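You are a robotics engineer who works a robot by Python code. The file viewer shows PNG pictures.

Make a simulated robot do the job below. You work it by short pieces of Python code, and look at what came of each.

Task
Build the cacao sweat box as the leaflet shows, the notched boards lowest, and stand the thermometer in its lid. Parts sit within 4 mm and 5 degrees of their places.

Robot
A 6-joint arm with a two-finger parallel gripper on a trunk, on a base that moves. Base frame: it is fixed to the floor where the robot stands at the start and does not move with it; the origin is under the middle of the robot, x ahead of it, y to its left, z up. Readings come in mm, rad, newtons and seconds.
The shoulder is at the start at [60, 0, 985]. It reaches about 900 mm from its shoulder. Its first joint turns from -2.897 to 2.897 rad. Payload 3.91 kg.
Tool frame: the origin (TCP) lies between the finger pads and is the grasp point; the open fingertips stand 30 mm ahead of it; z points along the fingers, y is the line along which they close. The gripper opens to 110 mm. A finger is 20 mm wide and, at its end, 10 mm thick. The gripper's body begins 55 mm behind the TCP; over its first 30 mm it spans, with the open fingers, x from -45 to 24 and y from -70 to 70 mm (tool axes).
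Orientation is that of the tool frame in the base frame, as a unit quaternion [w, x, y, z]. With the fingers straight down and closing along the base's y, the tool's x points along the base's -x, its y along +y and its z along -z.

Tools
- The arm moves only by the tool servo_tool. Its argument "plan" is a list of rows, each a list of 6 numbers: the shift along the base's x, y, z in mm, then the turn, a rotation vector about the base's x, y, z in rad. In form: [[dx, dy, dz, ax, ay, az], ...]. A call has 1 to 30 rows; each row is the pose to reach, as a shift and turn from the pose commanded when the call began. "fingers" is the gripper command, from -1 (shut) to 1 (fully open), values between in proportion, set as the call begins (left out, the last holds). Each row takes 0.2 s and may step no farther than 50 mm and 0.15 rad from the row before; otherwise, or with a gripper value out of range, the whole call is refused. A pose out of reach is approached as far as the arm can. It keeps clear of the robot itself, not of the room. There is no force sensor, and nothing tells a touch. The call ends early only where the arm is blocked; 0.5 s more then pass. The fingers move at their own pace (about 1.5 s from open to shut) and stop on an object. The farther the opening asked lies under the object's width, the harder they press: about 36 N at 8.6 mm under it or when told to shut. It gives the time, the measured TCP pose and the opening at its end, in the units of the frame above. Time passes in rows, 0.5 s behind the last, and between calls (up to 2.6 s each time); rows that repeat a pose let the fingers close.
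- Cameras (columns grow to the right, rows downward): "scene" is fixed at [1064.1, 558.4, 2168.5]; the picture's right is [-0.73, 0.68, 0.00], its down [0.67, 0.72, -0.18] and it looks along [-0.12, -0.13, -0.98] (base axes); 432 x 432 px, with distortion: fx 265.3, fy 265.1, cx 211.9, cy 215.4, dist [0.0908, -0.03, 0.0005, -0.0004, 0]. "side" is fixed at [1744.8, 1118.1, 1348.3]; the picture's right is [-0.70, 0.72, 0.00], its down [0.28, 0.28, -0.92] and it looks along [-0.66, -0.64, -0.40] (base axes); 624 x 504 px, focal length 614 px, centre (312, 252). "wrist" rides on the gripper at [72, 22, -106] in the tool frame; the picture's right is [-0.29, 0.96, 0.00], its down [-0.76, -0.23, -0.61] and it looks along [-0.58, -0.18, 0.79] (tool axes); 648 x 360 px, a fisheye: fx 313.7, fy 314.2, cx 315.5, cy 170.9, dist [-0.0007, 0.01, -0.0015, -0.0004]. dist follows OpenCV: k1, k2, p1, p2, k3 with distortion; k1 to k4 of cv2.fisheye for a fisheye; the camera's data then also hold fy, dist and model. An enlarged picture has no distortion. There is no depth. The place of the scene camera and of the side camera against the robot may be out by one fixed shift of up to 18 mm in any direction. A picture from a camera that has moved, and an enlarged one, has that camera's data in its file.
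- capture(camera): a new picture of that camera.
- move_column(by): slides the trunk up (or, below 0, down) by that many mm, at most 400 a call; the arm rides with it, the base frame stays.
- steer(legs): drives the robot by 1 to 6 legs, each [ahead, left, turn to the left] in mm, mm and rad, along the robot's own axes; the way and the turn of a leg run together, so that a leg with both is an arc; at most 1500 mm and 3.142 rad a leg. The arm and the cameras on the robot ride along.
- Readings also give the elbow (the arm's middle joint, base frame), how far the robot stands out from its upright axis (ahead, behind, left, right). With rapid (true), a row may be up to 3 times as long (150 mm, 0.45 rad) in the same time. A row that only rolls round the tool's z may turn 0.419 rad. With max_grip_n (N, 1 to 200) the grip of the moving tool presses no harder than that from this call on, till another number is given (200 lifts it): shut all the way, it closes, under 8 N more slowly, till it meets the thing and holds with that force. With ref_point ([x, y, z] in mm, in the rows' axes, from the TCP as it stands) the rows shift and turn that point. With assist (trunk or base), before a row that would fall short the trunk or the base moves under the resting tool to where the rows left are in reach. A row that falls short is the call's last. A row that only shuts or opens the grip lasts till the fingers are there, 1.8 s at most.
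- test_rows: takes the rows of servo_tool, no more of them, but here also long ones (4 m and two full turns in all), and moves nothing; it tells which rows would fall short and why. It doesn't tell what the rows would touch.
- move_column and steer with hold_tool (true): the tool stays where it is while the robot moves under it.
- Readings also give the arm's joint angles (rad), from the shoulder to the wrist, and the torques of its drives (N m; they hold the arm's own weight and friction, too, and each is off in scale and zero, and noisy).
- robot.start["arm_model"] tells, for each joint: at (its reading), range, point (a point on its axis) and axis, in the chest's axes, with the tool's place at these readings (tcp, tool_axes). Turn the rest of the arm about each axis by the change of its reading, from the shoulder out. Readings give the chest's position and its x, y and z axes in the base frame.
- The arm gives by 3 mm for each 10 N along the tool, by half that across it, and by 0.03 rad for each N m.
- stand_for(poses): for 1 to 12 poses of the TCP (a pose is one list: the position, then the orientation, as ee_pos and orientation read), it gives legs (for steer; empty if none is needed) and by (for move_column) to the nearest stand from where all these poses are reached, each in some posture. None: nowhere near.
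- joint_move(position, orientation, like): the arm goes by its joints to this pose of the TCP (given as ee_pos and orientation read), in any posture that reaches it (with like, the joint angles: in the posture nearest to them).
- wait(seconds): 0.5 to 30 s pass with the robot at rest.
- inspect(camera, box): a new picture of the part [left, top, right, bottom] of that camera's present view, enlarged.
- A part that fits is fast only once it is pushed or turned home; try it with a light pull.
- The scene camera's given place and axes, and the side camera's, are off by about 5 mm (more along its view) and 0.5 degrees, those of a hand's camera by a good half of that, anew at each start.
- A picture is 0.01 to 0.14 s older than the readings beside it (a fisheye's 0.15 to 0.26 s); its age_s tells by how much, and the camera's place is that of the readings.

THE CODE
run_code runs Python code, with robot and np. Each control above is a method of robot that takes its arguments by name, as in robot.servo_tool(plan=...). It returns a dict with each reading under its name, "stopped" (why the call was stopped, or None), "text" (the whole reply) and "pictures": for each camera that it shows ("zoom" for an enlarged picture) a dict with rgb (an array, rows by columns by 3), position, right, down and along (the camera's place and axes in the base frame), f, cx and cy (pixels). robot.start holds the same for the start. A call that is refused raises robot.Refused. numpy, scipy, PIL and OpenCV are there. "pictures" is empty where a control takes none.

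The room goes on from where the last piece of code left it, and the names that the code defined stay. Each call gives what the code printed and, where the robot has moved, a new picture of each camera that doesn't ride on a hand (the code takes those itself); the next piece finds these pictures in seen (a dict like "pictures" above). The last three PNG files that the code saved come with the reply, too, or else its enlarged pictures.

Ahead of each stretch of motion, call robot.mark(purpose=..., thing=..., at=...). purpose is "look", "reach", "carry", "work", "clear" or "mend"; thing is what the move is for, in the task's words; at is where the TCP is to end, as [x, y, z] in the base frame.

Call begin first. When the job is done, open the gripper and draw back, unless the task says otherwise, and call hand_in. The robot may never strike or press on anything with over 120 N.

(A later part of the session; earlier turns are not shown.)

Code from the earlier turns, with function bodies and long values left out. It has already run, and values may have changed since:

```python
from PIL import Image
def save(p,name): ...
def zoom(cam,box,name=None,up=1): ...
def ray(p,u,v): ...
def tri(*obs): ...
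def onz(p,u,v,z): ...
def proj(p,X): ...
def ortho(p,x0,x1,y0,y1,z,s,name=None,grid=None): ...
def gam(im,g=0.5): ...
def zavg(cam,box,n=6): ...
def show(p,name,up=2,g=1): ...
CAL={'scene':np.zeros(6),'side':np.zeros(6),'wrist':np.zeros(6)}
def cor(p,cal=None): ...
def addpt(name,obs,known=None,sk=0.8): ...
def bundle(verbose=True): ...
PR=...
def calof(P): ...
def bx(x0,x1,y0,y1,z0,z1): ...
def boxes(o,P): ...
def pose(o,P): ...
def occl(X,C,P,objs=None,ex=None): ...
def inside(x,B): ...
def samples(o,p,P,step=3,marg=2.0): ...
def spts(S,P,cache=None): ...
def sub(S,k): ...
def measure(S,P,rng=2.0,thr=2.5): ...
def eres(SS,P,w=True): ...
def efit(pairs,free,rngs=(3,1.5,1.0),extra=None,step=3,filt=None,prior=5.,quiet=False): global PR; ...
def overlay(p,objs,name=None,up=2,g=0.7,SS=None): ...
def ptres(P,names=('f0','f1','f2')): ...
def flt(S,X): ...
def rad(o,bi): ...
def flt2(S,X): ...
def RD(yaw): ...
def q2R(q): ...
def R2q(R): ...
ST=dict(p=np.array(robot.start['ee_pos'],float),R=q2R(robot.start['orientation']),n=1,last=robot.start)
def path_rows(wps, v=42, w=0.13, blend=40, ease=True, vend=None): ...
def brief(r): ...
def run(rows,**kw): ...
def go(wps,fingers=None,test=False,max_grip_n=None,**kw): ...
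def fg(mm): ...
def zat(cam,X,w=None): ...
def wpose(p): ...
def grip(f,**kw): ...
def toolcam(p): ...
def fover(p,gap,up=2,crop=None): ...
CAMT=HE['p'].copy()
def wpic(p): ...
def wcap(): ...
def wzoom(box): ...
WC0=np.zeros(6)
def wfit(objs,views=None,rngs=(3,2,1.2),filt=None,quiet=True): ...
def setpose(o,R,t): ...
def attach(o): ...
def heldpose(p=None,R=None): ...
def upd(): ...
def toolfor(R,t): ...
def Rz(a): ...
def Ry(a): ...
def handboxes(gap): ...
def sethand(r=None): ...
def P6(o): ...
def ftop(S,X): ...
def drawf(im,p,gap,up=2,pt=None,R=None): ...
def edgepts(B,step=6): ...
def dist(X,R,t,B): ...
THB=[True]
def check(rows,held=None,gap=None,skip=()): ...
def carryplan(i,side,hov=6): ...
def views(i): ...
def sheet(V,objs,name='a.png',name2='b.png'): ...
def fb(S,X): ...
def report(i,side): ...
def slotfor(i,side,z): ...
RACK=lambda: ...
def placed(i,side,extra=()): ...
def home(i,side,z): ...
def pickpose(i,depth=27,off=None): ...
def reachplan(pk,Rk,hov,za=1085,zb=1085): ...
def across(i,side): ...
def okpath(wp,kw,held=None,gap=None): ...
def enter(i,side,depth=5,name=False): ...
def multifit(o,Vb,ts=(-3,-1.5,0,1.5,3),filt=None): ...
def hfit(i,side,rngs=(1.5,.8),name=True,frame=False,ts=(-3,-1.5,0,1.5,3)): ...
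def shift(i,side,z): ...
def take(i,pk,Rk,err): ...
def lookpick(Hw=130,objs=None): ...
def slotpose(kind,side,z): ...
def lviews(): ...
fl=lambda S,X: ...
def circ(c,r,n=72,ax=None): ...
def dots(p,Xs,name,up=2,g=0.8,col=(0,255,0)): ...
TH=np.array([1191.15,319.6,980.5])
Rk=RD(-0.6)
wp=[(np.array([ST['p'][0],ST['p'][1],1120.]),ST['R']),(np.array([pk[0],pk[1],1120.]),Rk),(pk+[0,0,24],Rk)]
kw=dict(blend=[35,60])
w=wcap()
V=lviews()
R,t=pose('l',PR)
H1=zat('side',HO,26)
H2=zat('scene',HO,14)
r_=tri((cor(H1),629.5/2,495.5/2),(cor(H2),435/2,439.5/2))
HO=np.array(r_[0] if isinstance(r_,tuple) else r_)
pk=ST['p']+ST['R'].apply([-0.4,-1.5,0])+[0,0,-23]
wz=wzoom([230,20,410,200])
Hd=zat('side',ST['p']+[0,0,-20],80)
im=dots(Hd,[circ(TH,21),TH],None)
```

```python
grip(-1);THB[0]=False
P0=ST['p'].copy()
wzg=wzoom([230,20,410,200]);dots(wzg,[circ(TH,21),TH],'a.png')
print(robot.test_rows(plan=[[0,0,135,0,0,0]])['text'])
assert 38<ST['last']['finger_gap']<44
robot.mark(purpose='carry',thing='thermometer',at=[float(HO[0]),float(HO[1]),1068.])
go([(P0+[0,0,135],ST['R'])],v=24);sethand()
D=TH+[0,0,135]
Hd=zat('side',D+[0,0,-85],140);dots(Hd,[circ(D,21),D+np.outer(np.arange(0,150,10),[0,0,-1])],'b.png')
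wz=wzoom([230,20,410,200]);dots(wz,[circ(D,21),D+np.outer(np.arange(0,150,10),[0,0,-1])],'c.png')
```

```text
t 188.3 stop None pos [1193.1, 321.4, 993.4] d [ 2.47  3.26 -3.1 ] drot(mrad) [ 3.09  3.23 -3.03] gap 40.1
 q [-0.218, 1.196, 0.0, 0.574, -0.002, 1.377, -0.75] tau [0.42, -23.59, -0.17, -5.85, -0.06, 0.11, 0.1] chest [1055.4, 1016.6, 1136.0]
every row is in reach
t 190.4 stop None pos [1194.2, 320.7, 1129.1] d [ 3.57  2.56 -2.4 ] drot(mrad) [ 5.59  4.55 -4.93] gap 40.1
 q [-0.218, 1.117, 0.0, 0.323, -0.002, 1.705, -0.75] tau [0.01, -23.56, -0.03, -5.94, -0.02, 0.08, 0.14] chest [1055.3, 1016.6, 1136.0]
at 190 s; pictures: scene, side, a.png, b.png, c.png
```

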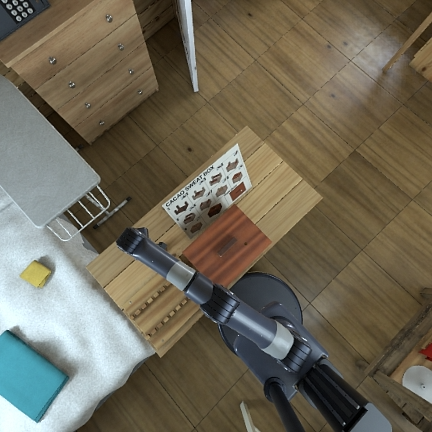

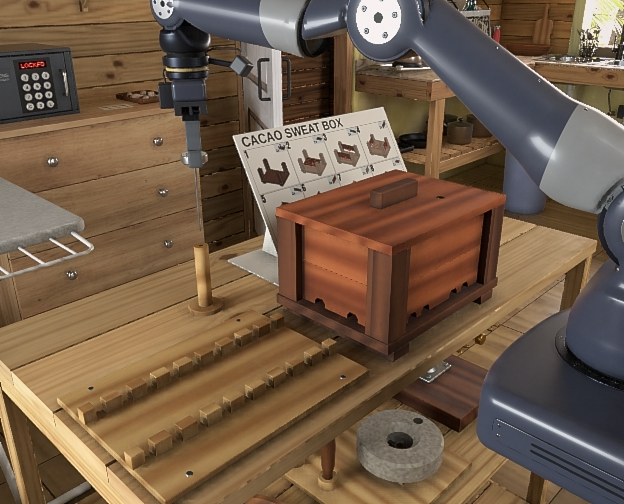

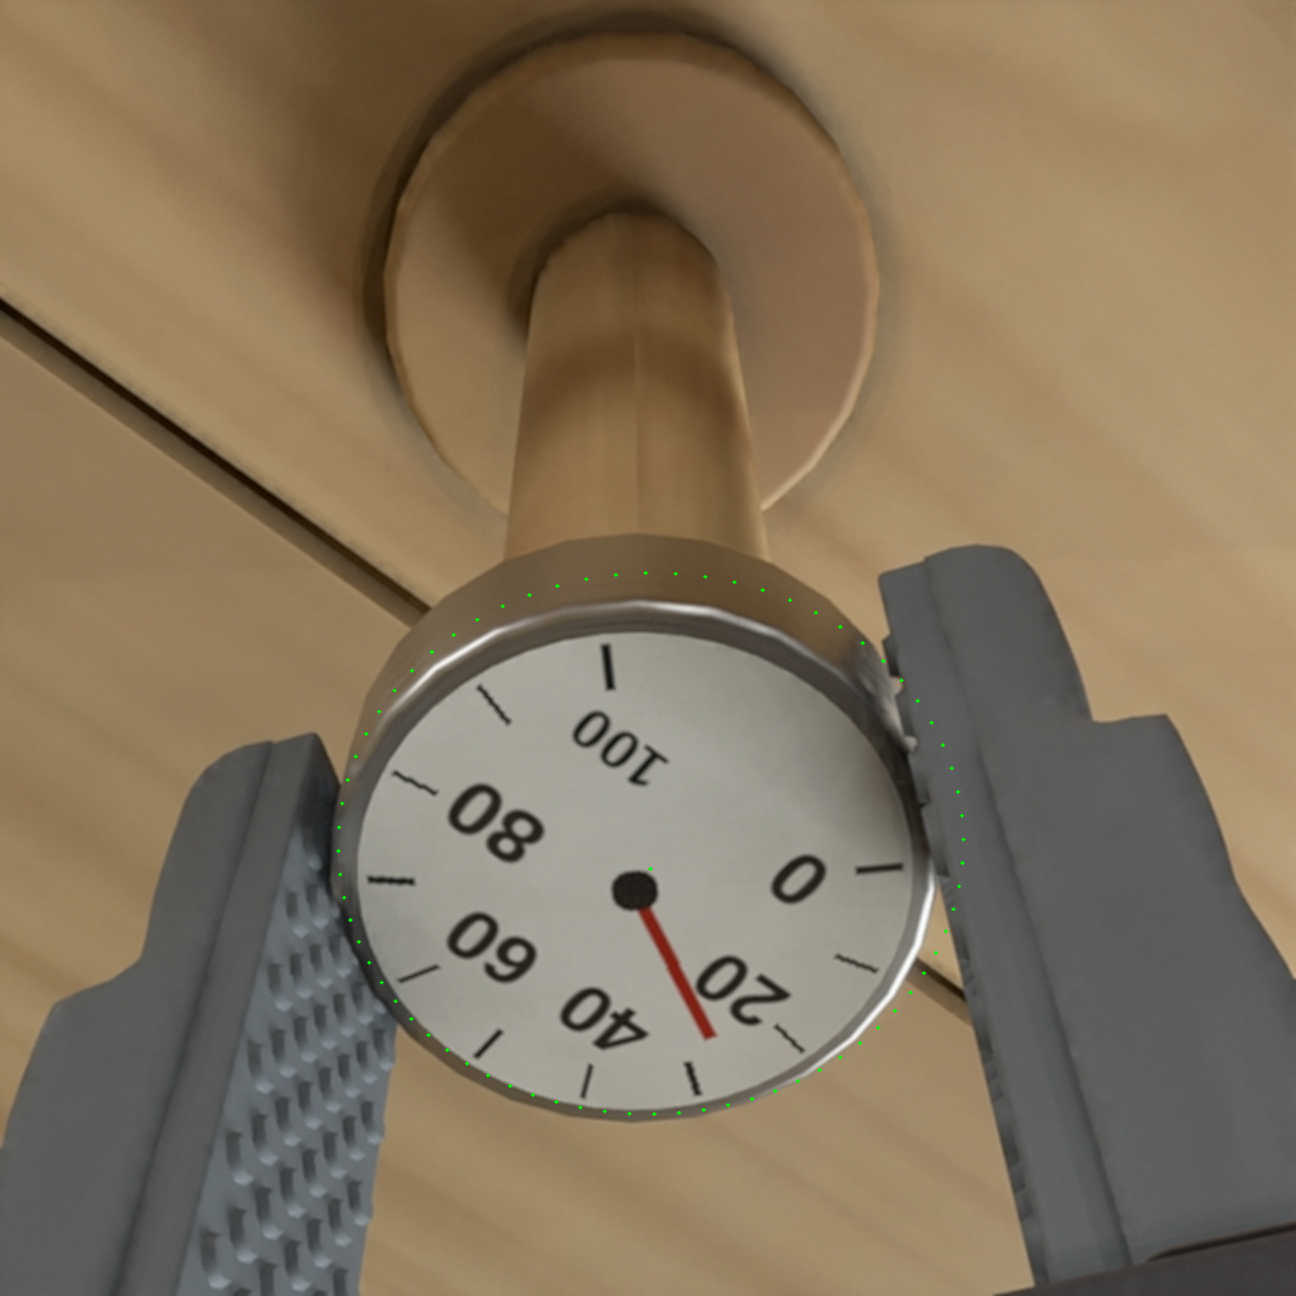

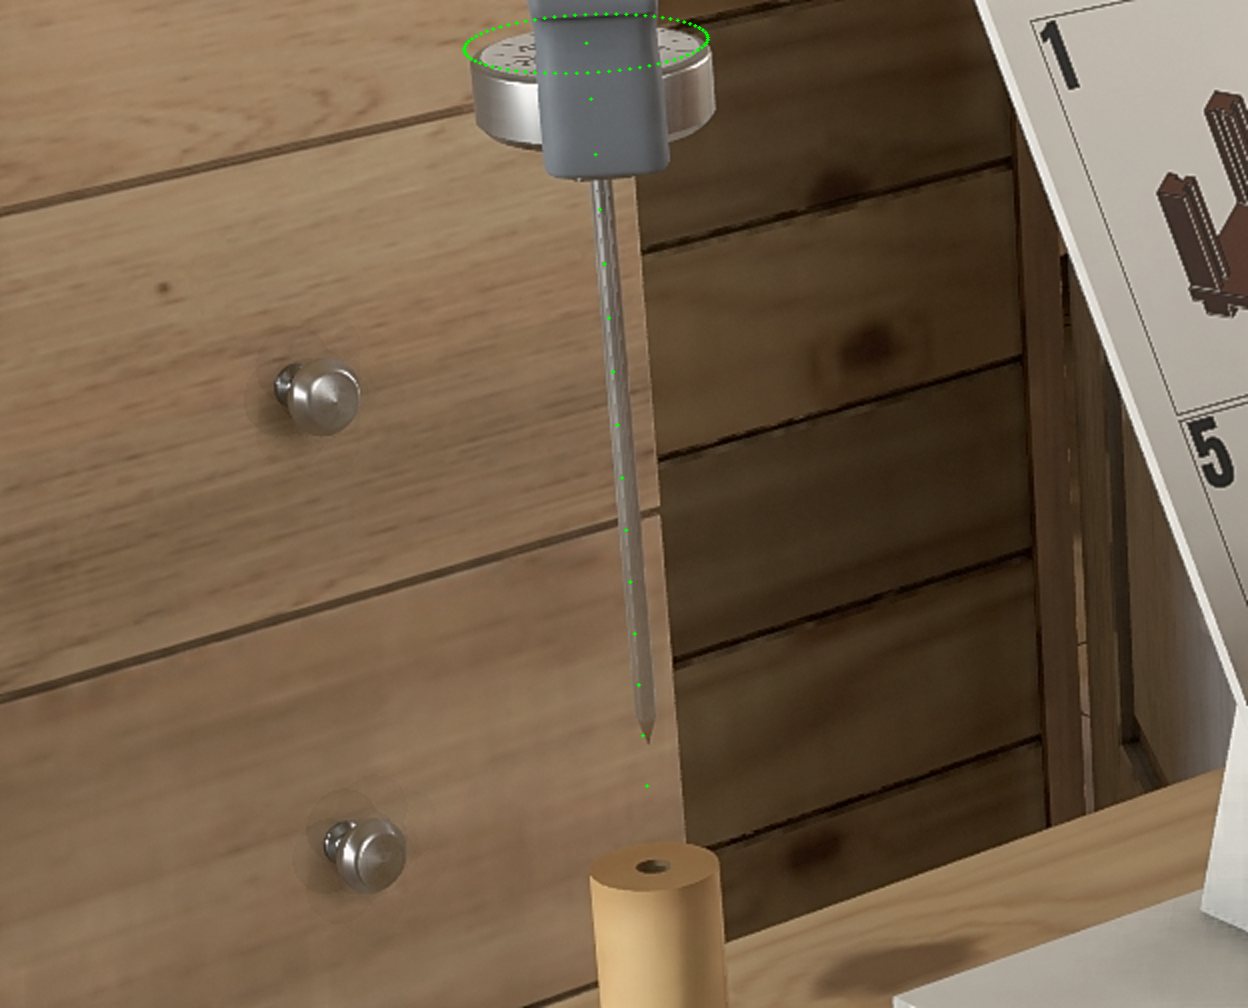

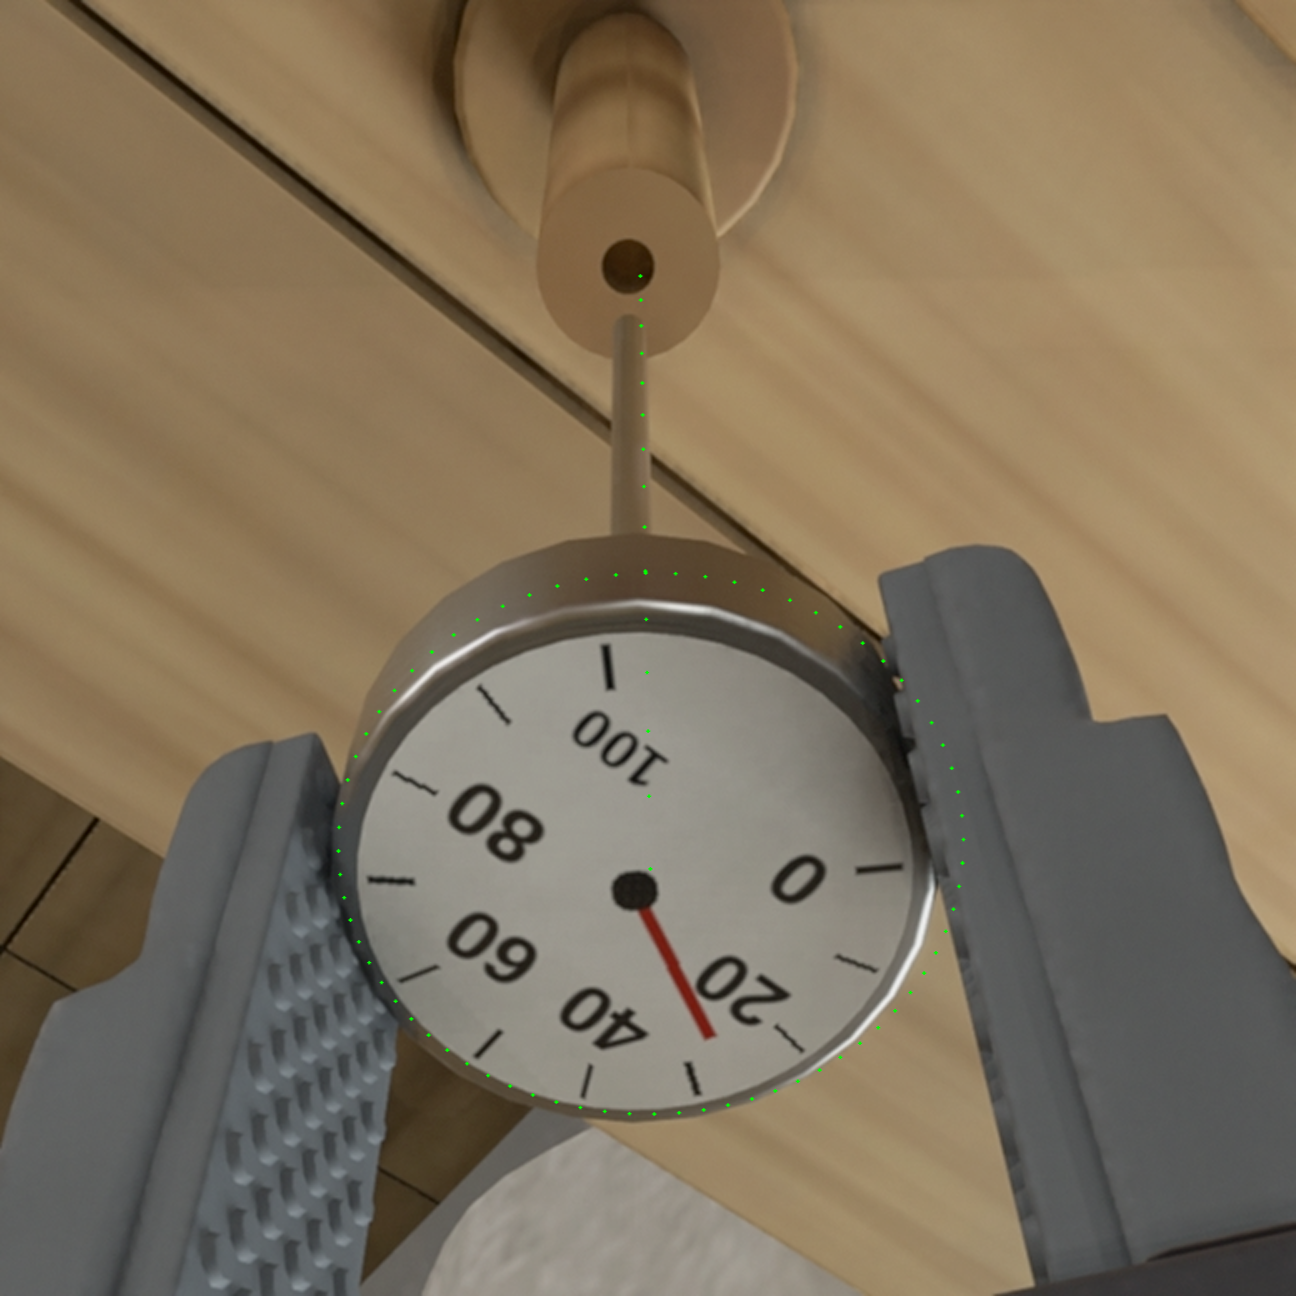

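```python
off=np.array([0.0,1.0,-147.5])
ph=HO-off+[0,0,7]
wp=[(ST['p']+[-45,39,100],ST['R']),(np.array([ph[0],ph[1],ST['p'][2]+100]),ST['R']),(ph,ST['R'])];kw=dict(blend=[50,35],v=40)
okpath(wp,kw,None)
rows=path_rows(wp,**kw);tips=ST['p']+rows[:,:3]+off
Rl_,tl_=pose('l',PR);print([ (round(t[2]),round(float(dist(t[None],Rl_,tl_,boxes('l',PR))))) for t in tips])
go(wp,**kw);sethand()
tip=ST['p']+off
H1=zat('side',HO+[0,0,10],34);dots(H1,[circ(HO,7,36),HO,tip],'a.png')
wz=wzoom([285,35,345,95]);dots(wz,[circ(HO,7,36),HO,tip],'b.png')
H3=zat('side',HO+[0,0,70],130);dots(H3,[HO+np.outer(np.arange(0,150,10),[0,0,1])],'c.png')
```

```text
15 every row is in reach
0:z1144 h123leaf | 1:z1168 h130leaf | 2:z1200 h134leaf | 3:z1223 h145leaf | 4:z1231 h157leaf | 5:z1232 h167leaf | 6:z1232 h166l | 7:z1232 h151l | 8:z1232 h145l | 9:z1232 h144l | 10:z1232 h144l | 11:z1231 h144l | 12:z1220 h134l | 13:z1197 h113l | 14:z1186 h101l
[(996, 123), (1021, 107), (1052, 90), (1075, 76), (1084, 62), (1084, 54), (1084, 53), (1084, 53), (1084, 48), (1084, 31), (1084, 27), (1084, 29), (1073, 38), (1050, 19), (1038, 8)]
t 194.5 stop None pos [893.8, 584.0, 1183.0] d [ 3.56  2.73 -2.86] drot(mrad) [ 5.    2.64 -4.93] gap 40.1
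 q [0.401, 0.319, 0.0, 1.468, -0.005, 1.358, -1.37] tau [0.67, -11.01, -0.11, -6.14, 0.01, 0.06, 0.09] chest [1054.0, 1017.9, 1134.9]
at 195 s; pictures: scene, side, a.png, b.png, c.png
```

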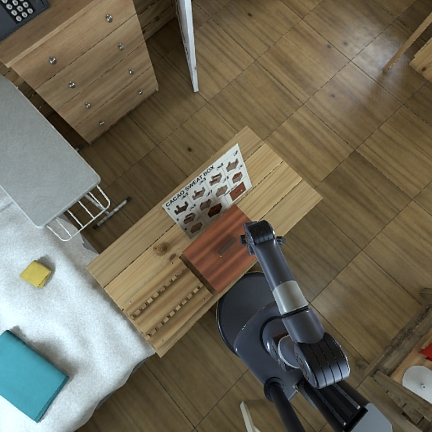

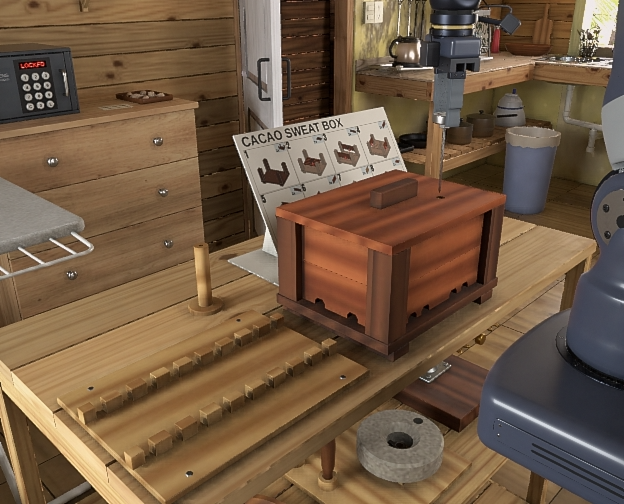

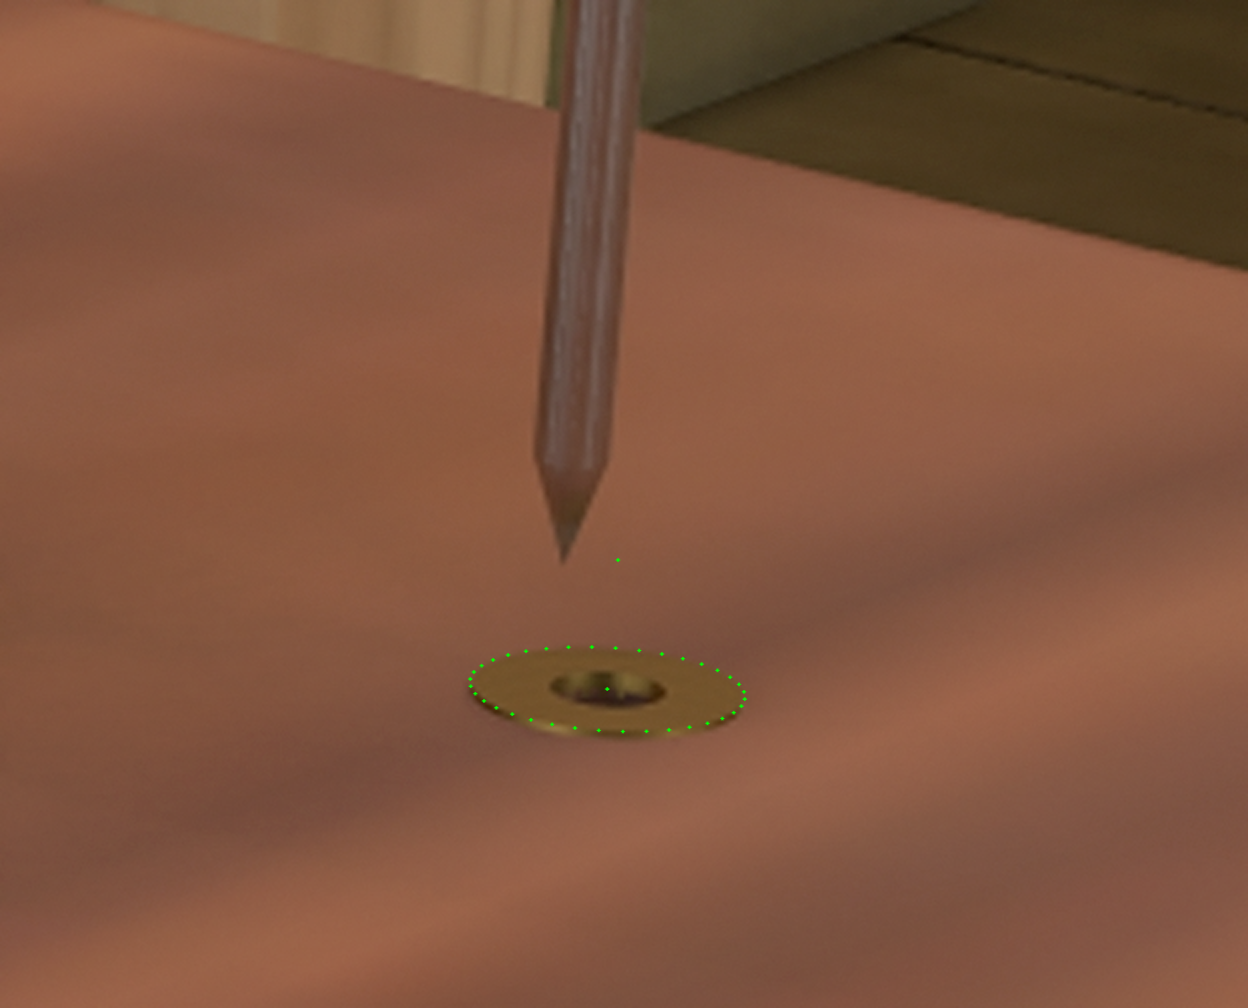

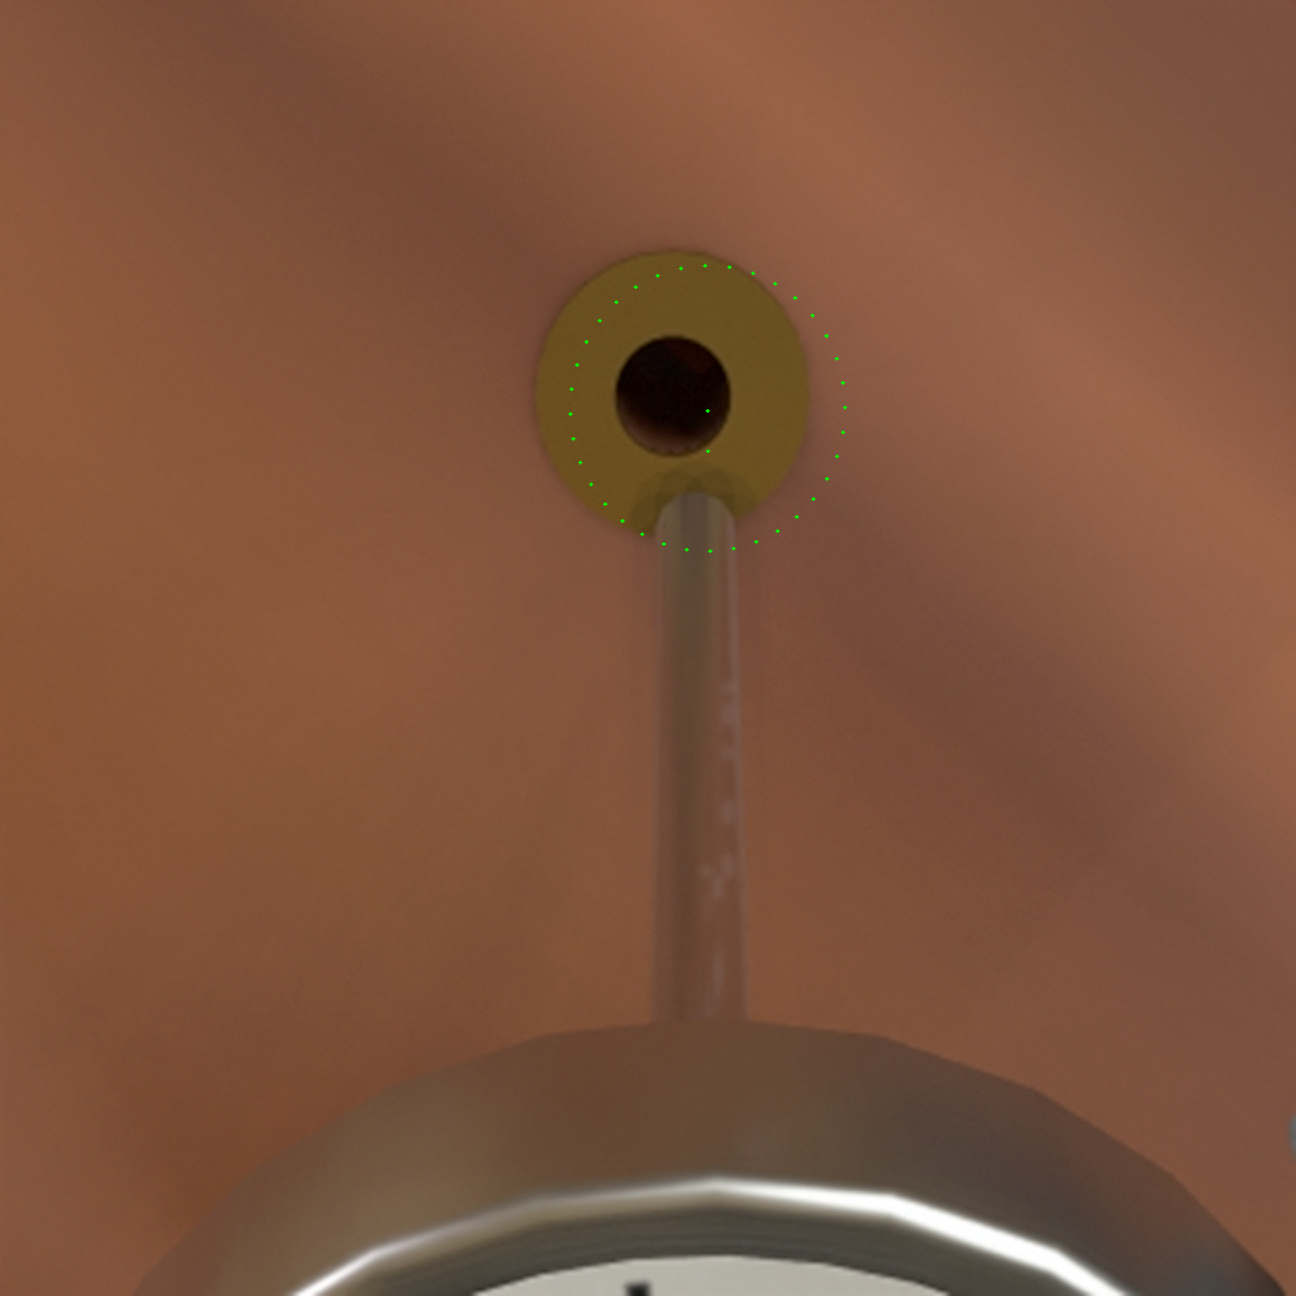

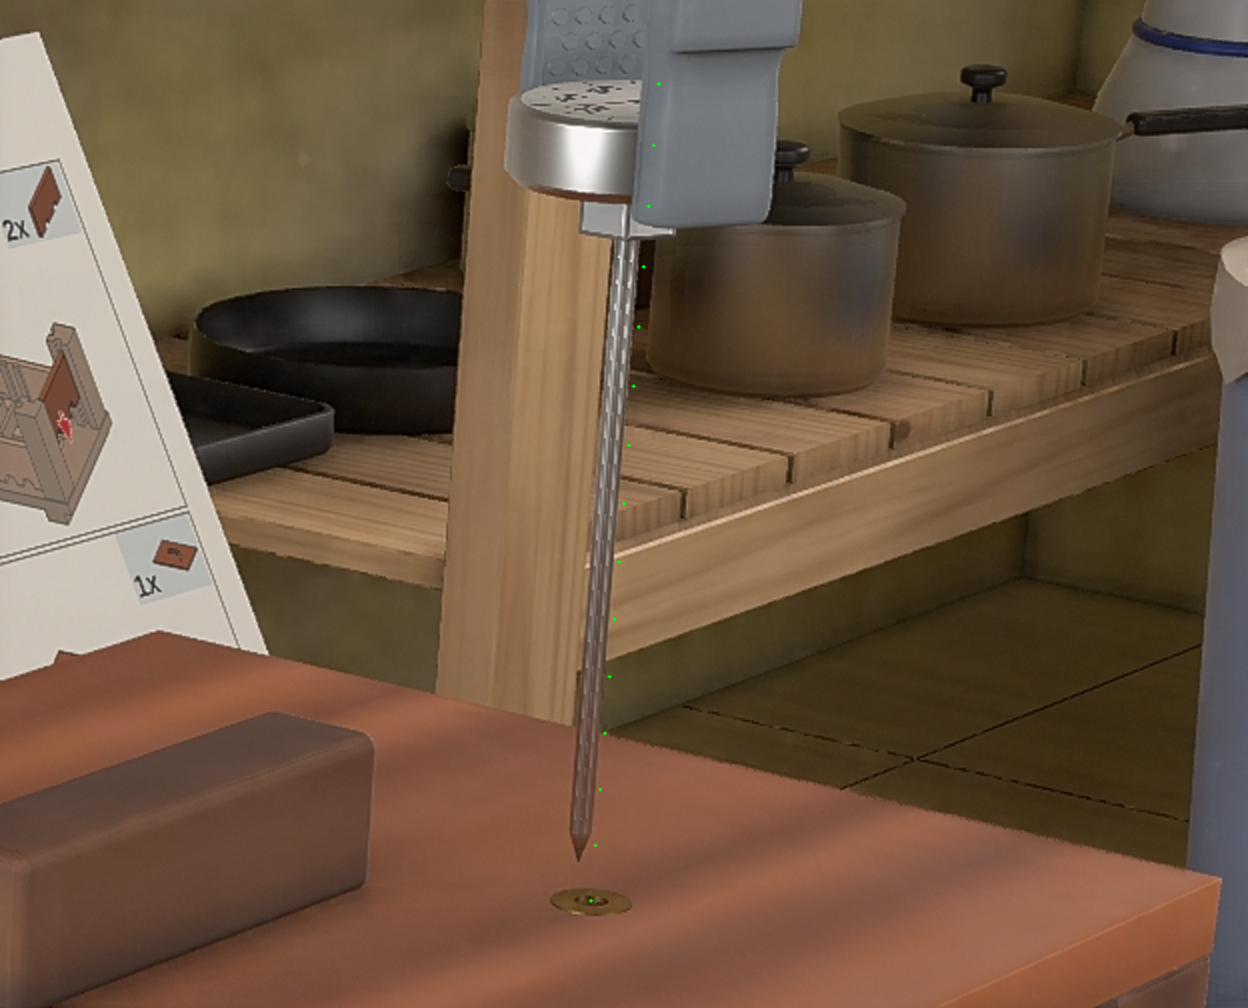

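```python
def anchor(p,u,v,X):
    q=cor(p);Y=onz(q,u,v,X[2]);q['position']=np.array(q['position'])+(X-Y);return q
qs=anchor(H1,608/2,689/2,HO);qw=anchor(wz,673/2,396/2,HO)
C,res=tri((qs,572/2,462/2),(qw,696/2,532/2));print(C-HO,res)
# upper stem, for the tilt
q3=anchor(H3,591/2,901/2,HO)
def planeN(q,a,b):
    r1=ray(q,*a);r2=ray(q,*b)
    r1=r1[1] if isinstance(r1,tuple) else r1;r2=r2[1] if isinstance(r2,tuple) else r2
    n=np.cross(r1,r2);return n/np.linalg.norm(n)
n1=planeN(q3,(626/2,243/2),(581/2,833/2));n2=planeN(qw,(696/2,532/2),(700/2,1020/2))
ax=np.cross(n1,n2);ax/=ax[2];print('axis slope mrad',ax*1e3)
```

```text
[ 2.76 -1.57 12.58] [0.0, 0.0]
axis slope mrad [   4.97   -3.12 1000.  ]
at 195 s; pictures: none, as the robot has not moved
```

```python
d=np.array([-2.76,1.57,-4.7])
run([np.r_[d*[.6,.6,.4],0,0,0],np.r_[d,0,0,0]])
H1=zat('side',HO+[0,0,10],34);dots(H1,[circ(HO,7,36),HO,HO+[0,0,7.9]],'a.png')
wz=wzoom([285,35,345,95]);dots(wz,[],'b.png')
```

```text
t 195.2 stop None pos [891.3, 584.7, 1179.5] d [ 3.82  1.86 -1.66] drot(mrad) [ 3.09  3.23 -5.53] gap 40.1
 q [0.41, 0.323, 0.0, 1.478, -0.003, 1.344, -1.377] tau [0.28, -11.52, -0.04, -5.71, -0.05, 0.0, 0.08] chest [1054.0, 1017.9, 1134.9]
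at 195 s; pictures: scene, side, a.png, b.png
```

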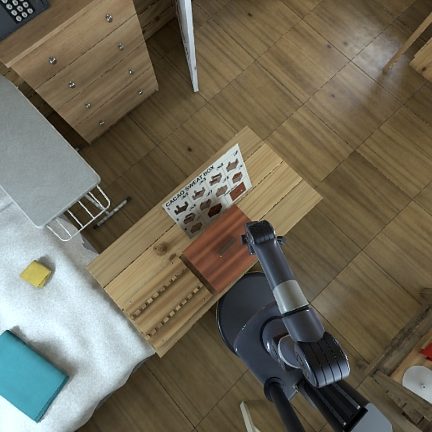

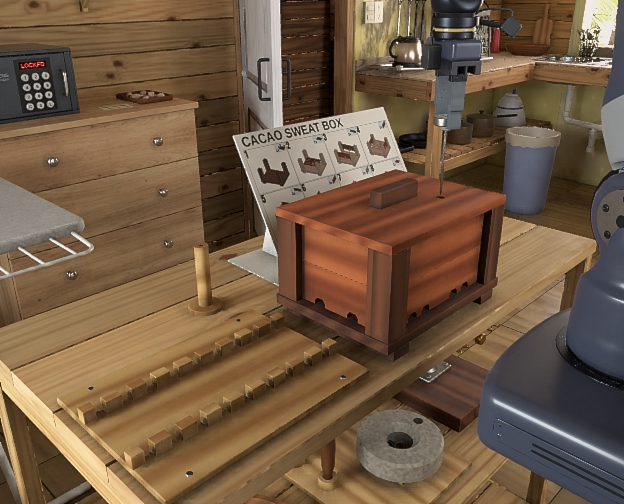

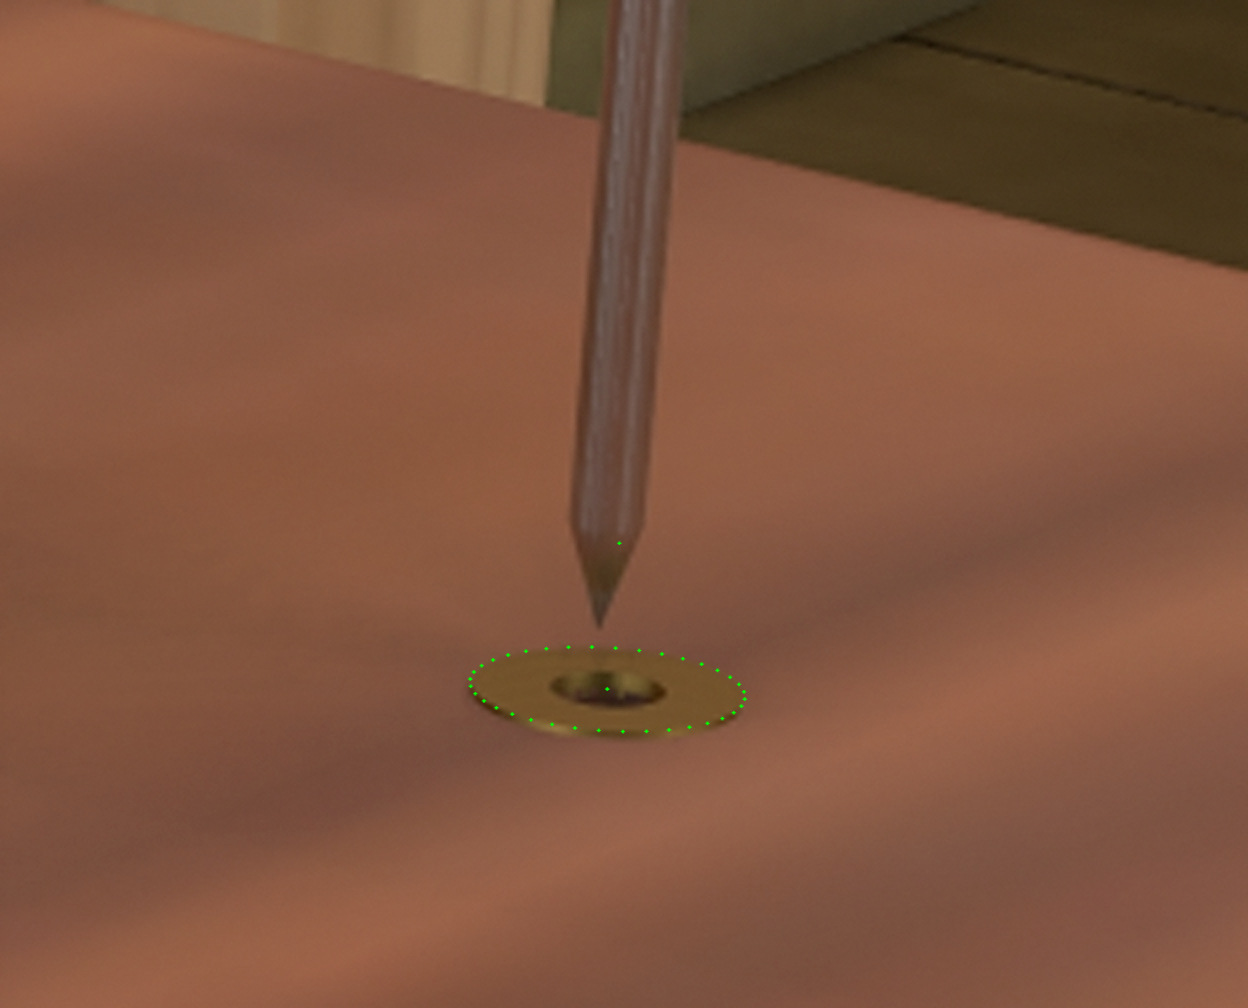

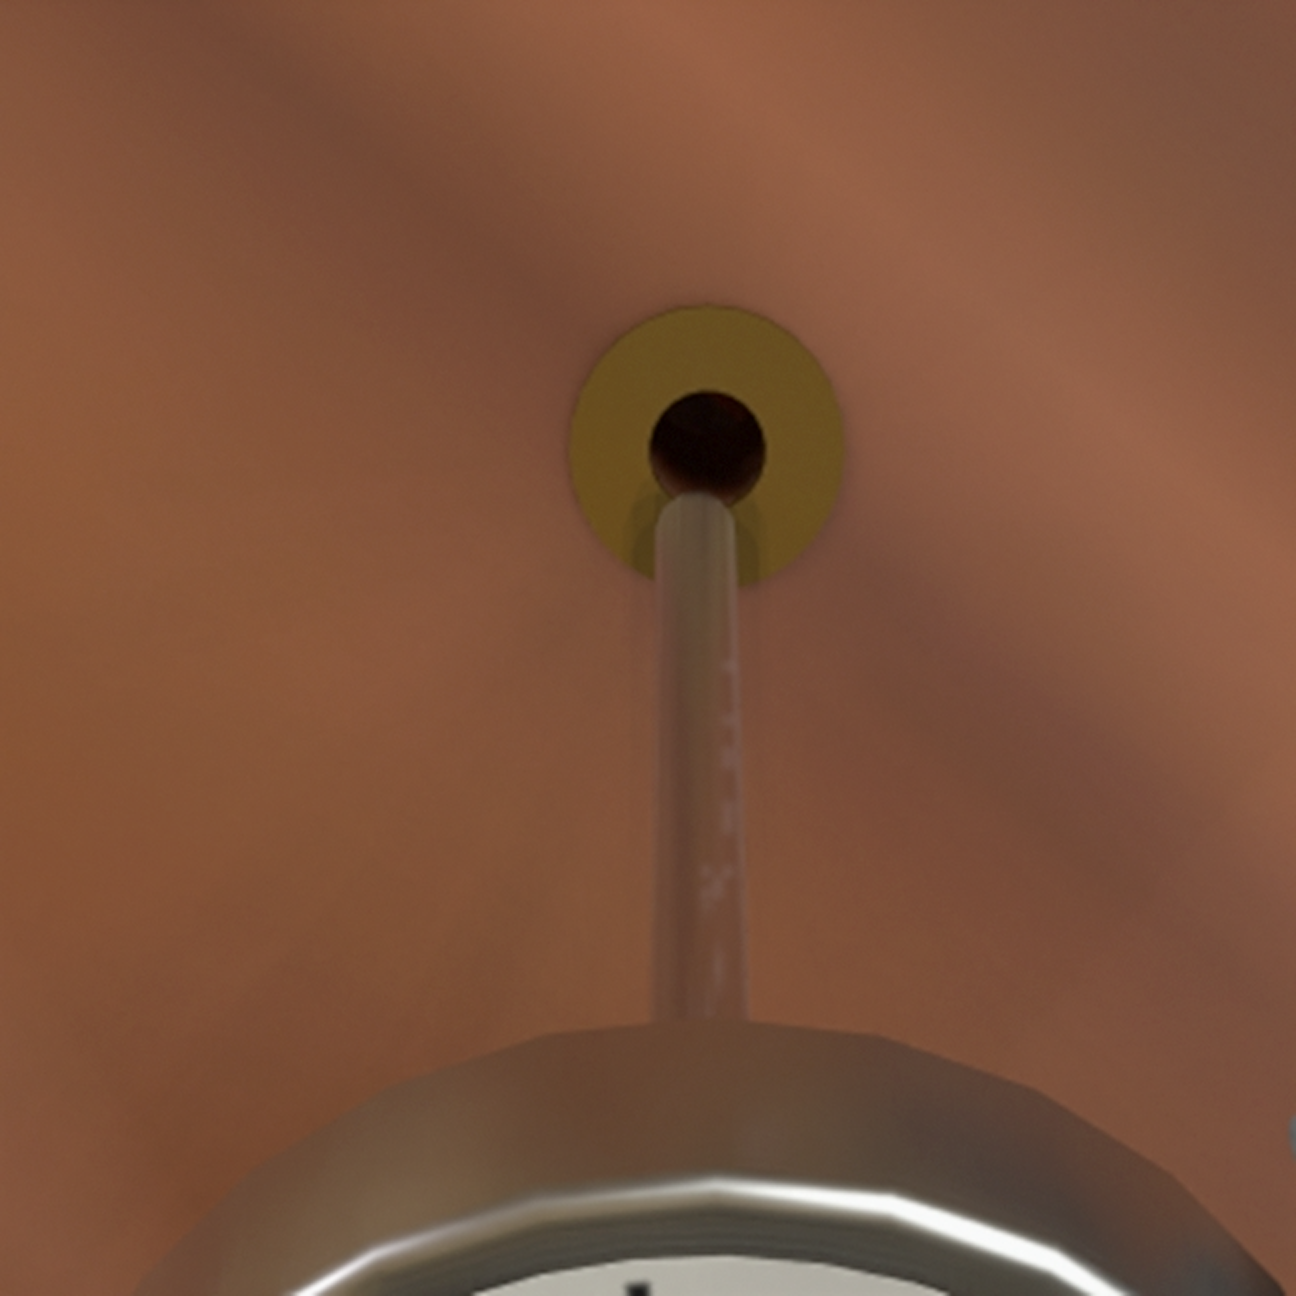

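```python
qs=anchor(H1,608/2,689/2,HO);qw=anchor(wz,707.5/2,450.5/2,HO)
C,res=tri((qs,607/2,526/2),(qw,696/2,532/2));e=C-HO;print(e,res)
dx,dy=-e[0],-e[1]
run([[dx,dy,-1,0,0,0]]+[[dx,dy,z,0,0,0] for z in(-3,-6,-10,-14,-17)])
H1=zat('side',HO+[0,0,10],34);dots(H1,[HO],'a.png')
wz=wzoom([270,35,360,125]);dots(wz,[],'b.png')
H3=zat('side',HO+[0,0,70],130);dots(H3,[HO+np.outer(np.arange(0,150,10),[0,0,1])],'c.png')
```

```text
[ 0.23 -1.11  8.77] [0.3, 0.3]
t 196.8 stop None pos [890.2, 585.9, 1162.3] d [ 2.95  1.95 -1.86] drot(mrad) [ 3.09  3.23 -5.53] gap 40.1
 q [0.412, 0.335, 0.0, 1.517, -0.003, 1.293, -1.379] tau [-0.59, -11.3, -0.11, -5.74, -0.11, 0.04, 0.15] chest [1054.0, 1017.9, 1134.9]
at 197 s; pictures: scene, side, a.png, b.png, c.png
```

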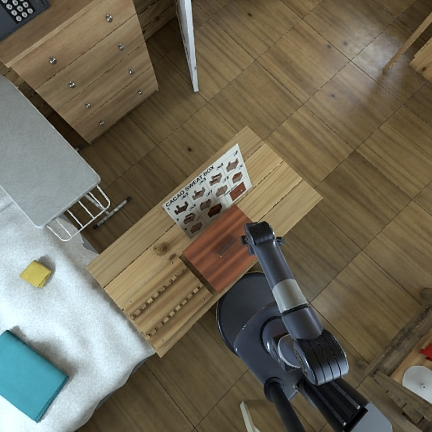

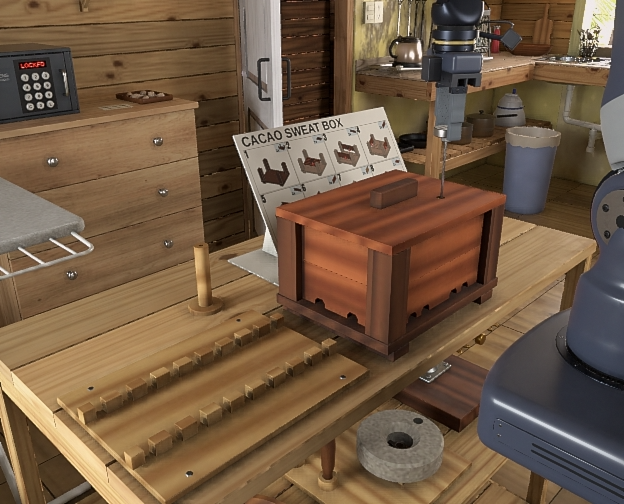

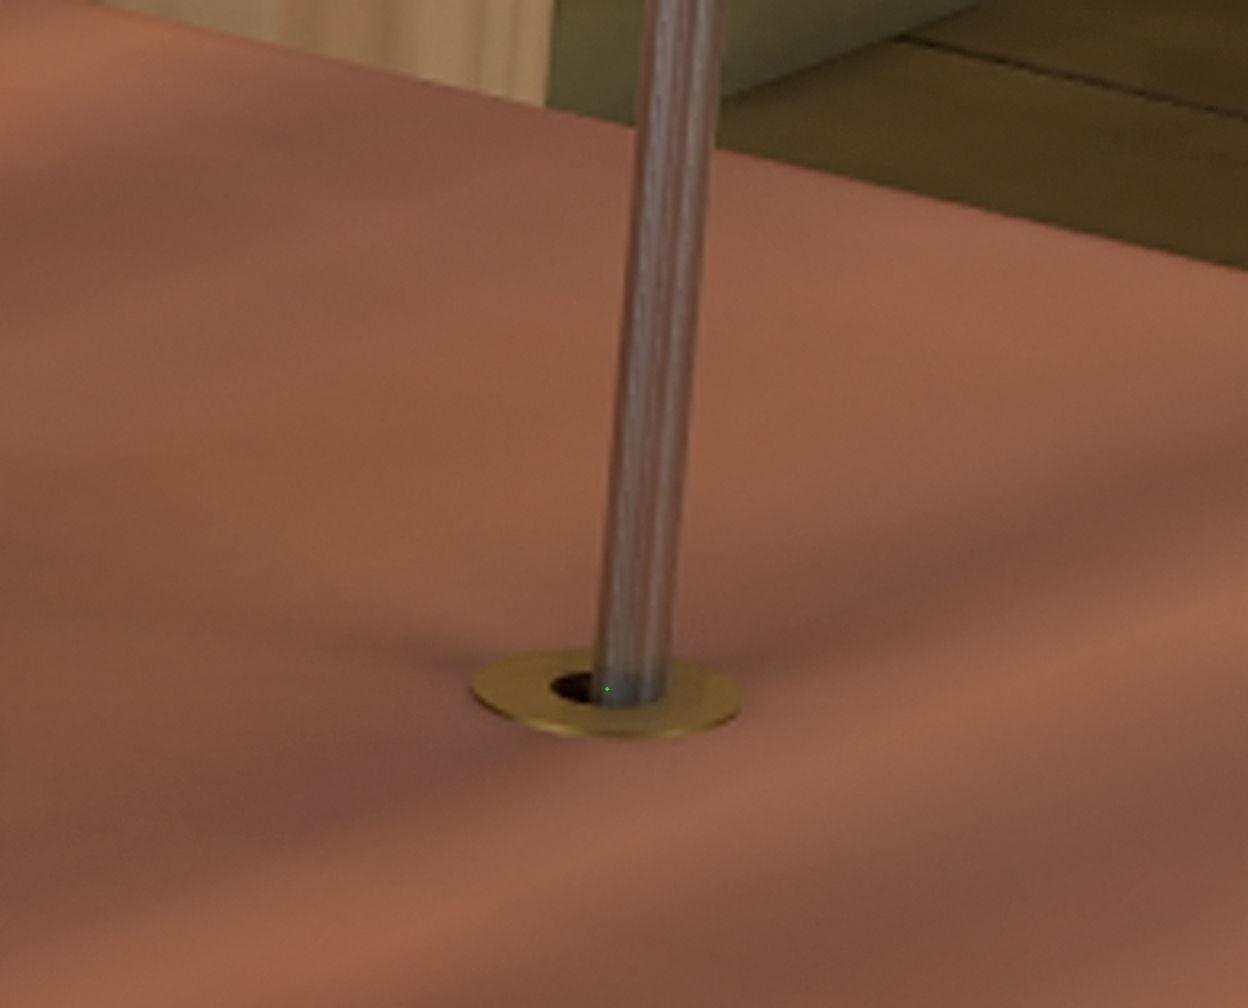

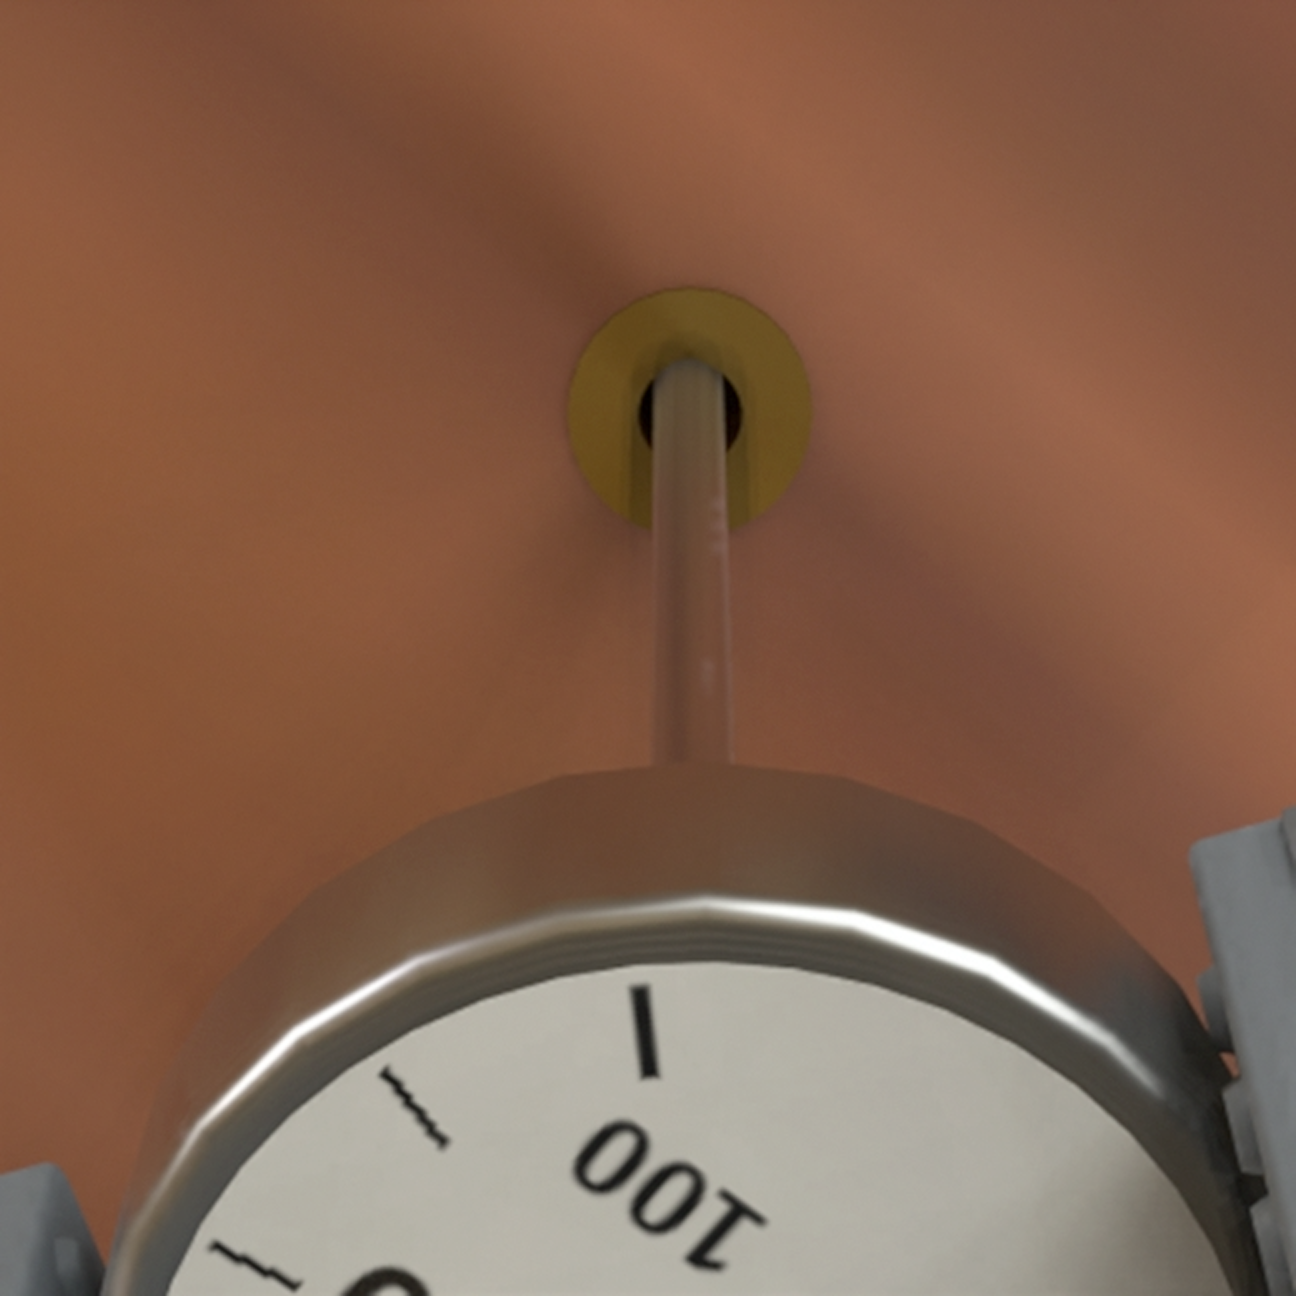

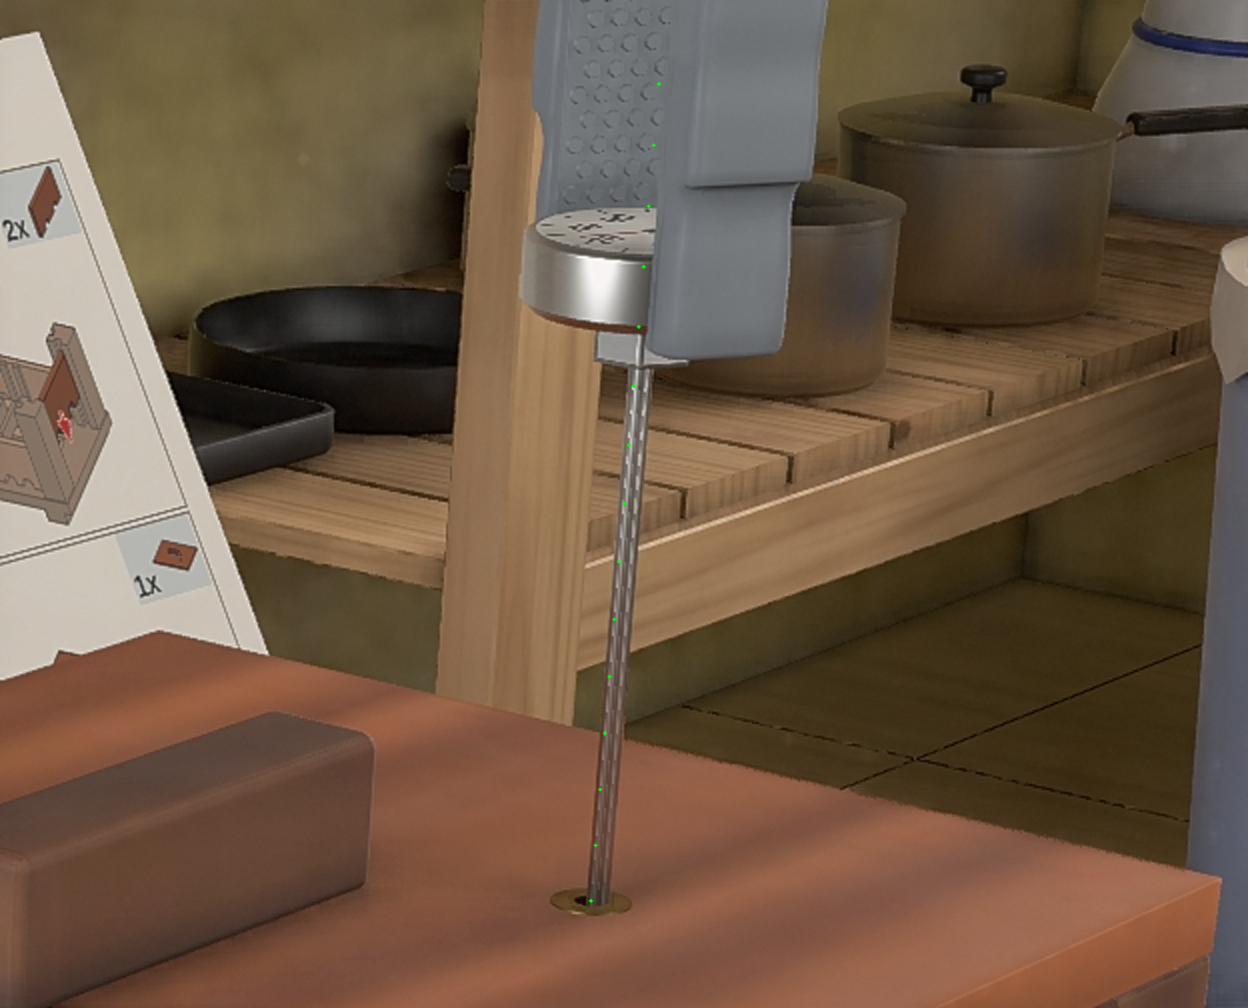

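```python
zs=[-4,-12,-24,-38,-52,-66,-78,-86,-91,-93.5,-94.6]
run([[0.6*min(1,-z/12),-0.6*min(1,-z/12),z,0,0,0] for z in zs]);sethand()
H1=zat('side',HO+[0,0,12],52);dots(H1,[HO,circ(HO+[0,0,21],20,36)],'a.png')
wz=wzoom([230,20,410,200]);dots(wz,[],'b.png')
V=lviews()
efit([('l',p) for p in V],P6('l'),(2,1),filt=fl,step=2)
```

```text
t 199.3 stop None pos [890.9, 587.2, 1066.6] d [ 3.05  3.85 -2.96] drot(mrad) [ 5.    2.64 -4.93] gap 40.1
 q [0.41, 0.463, 0.0, 1.66, -0.005, 1.023, -1.377] tau [0.46, -12.34, -0.1, -5.22, -0.01, 0.11, 0.07] chest [1054.0, 1017.8, 1134.9]
n 1295 mad 0.17
lx=957.80(0.05) ly=537.46(0.06) lz=1030.78(0.04) lyaw=0.15(0.46) lrx=-0.43(0.29) lry=-0.99(0.25)
at 199 s; pictures: scene, side, a.png, b.png
```

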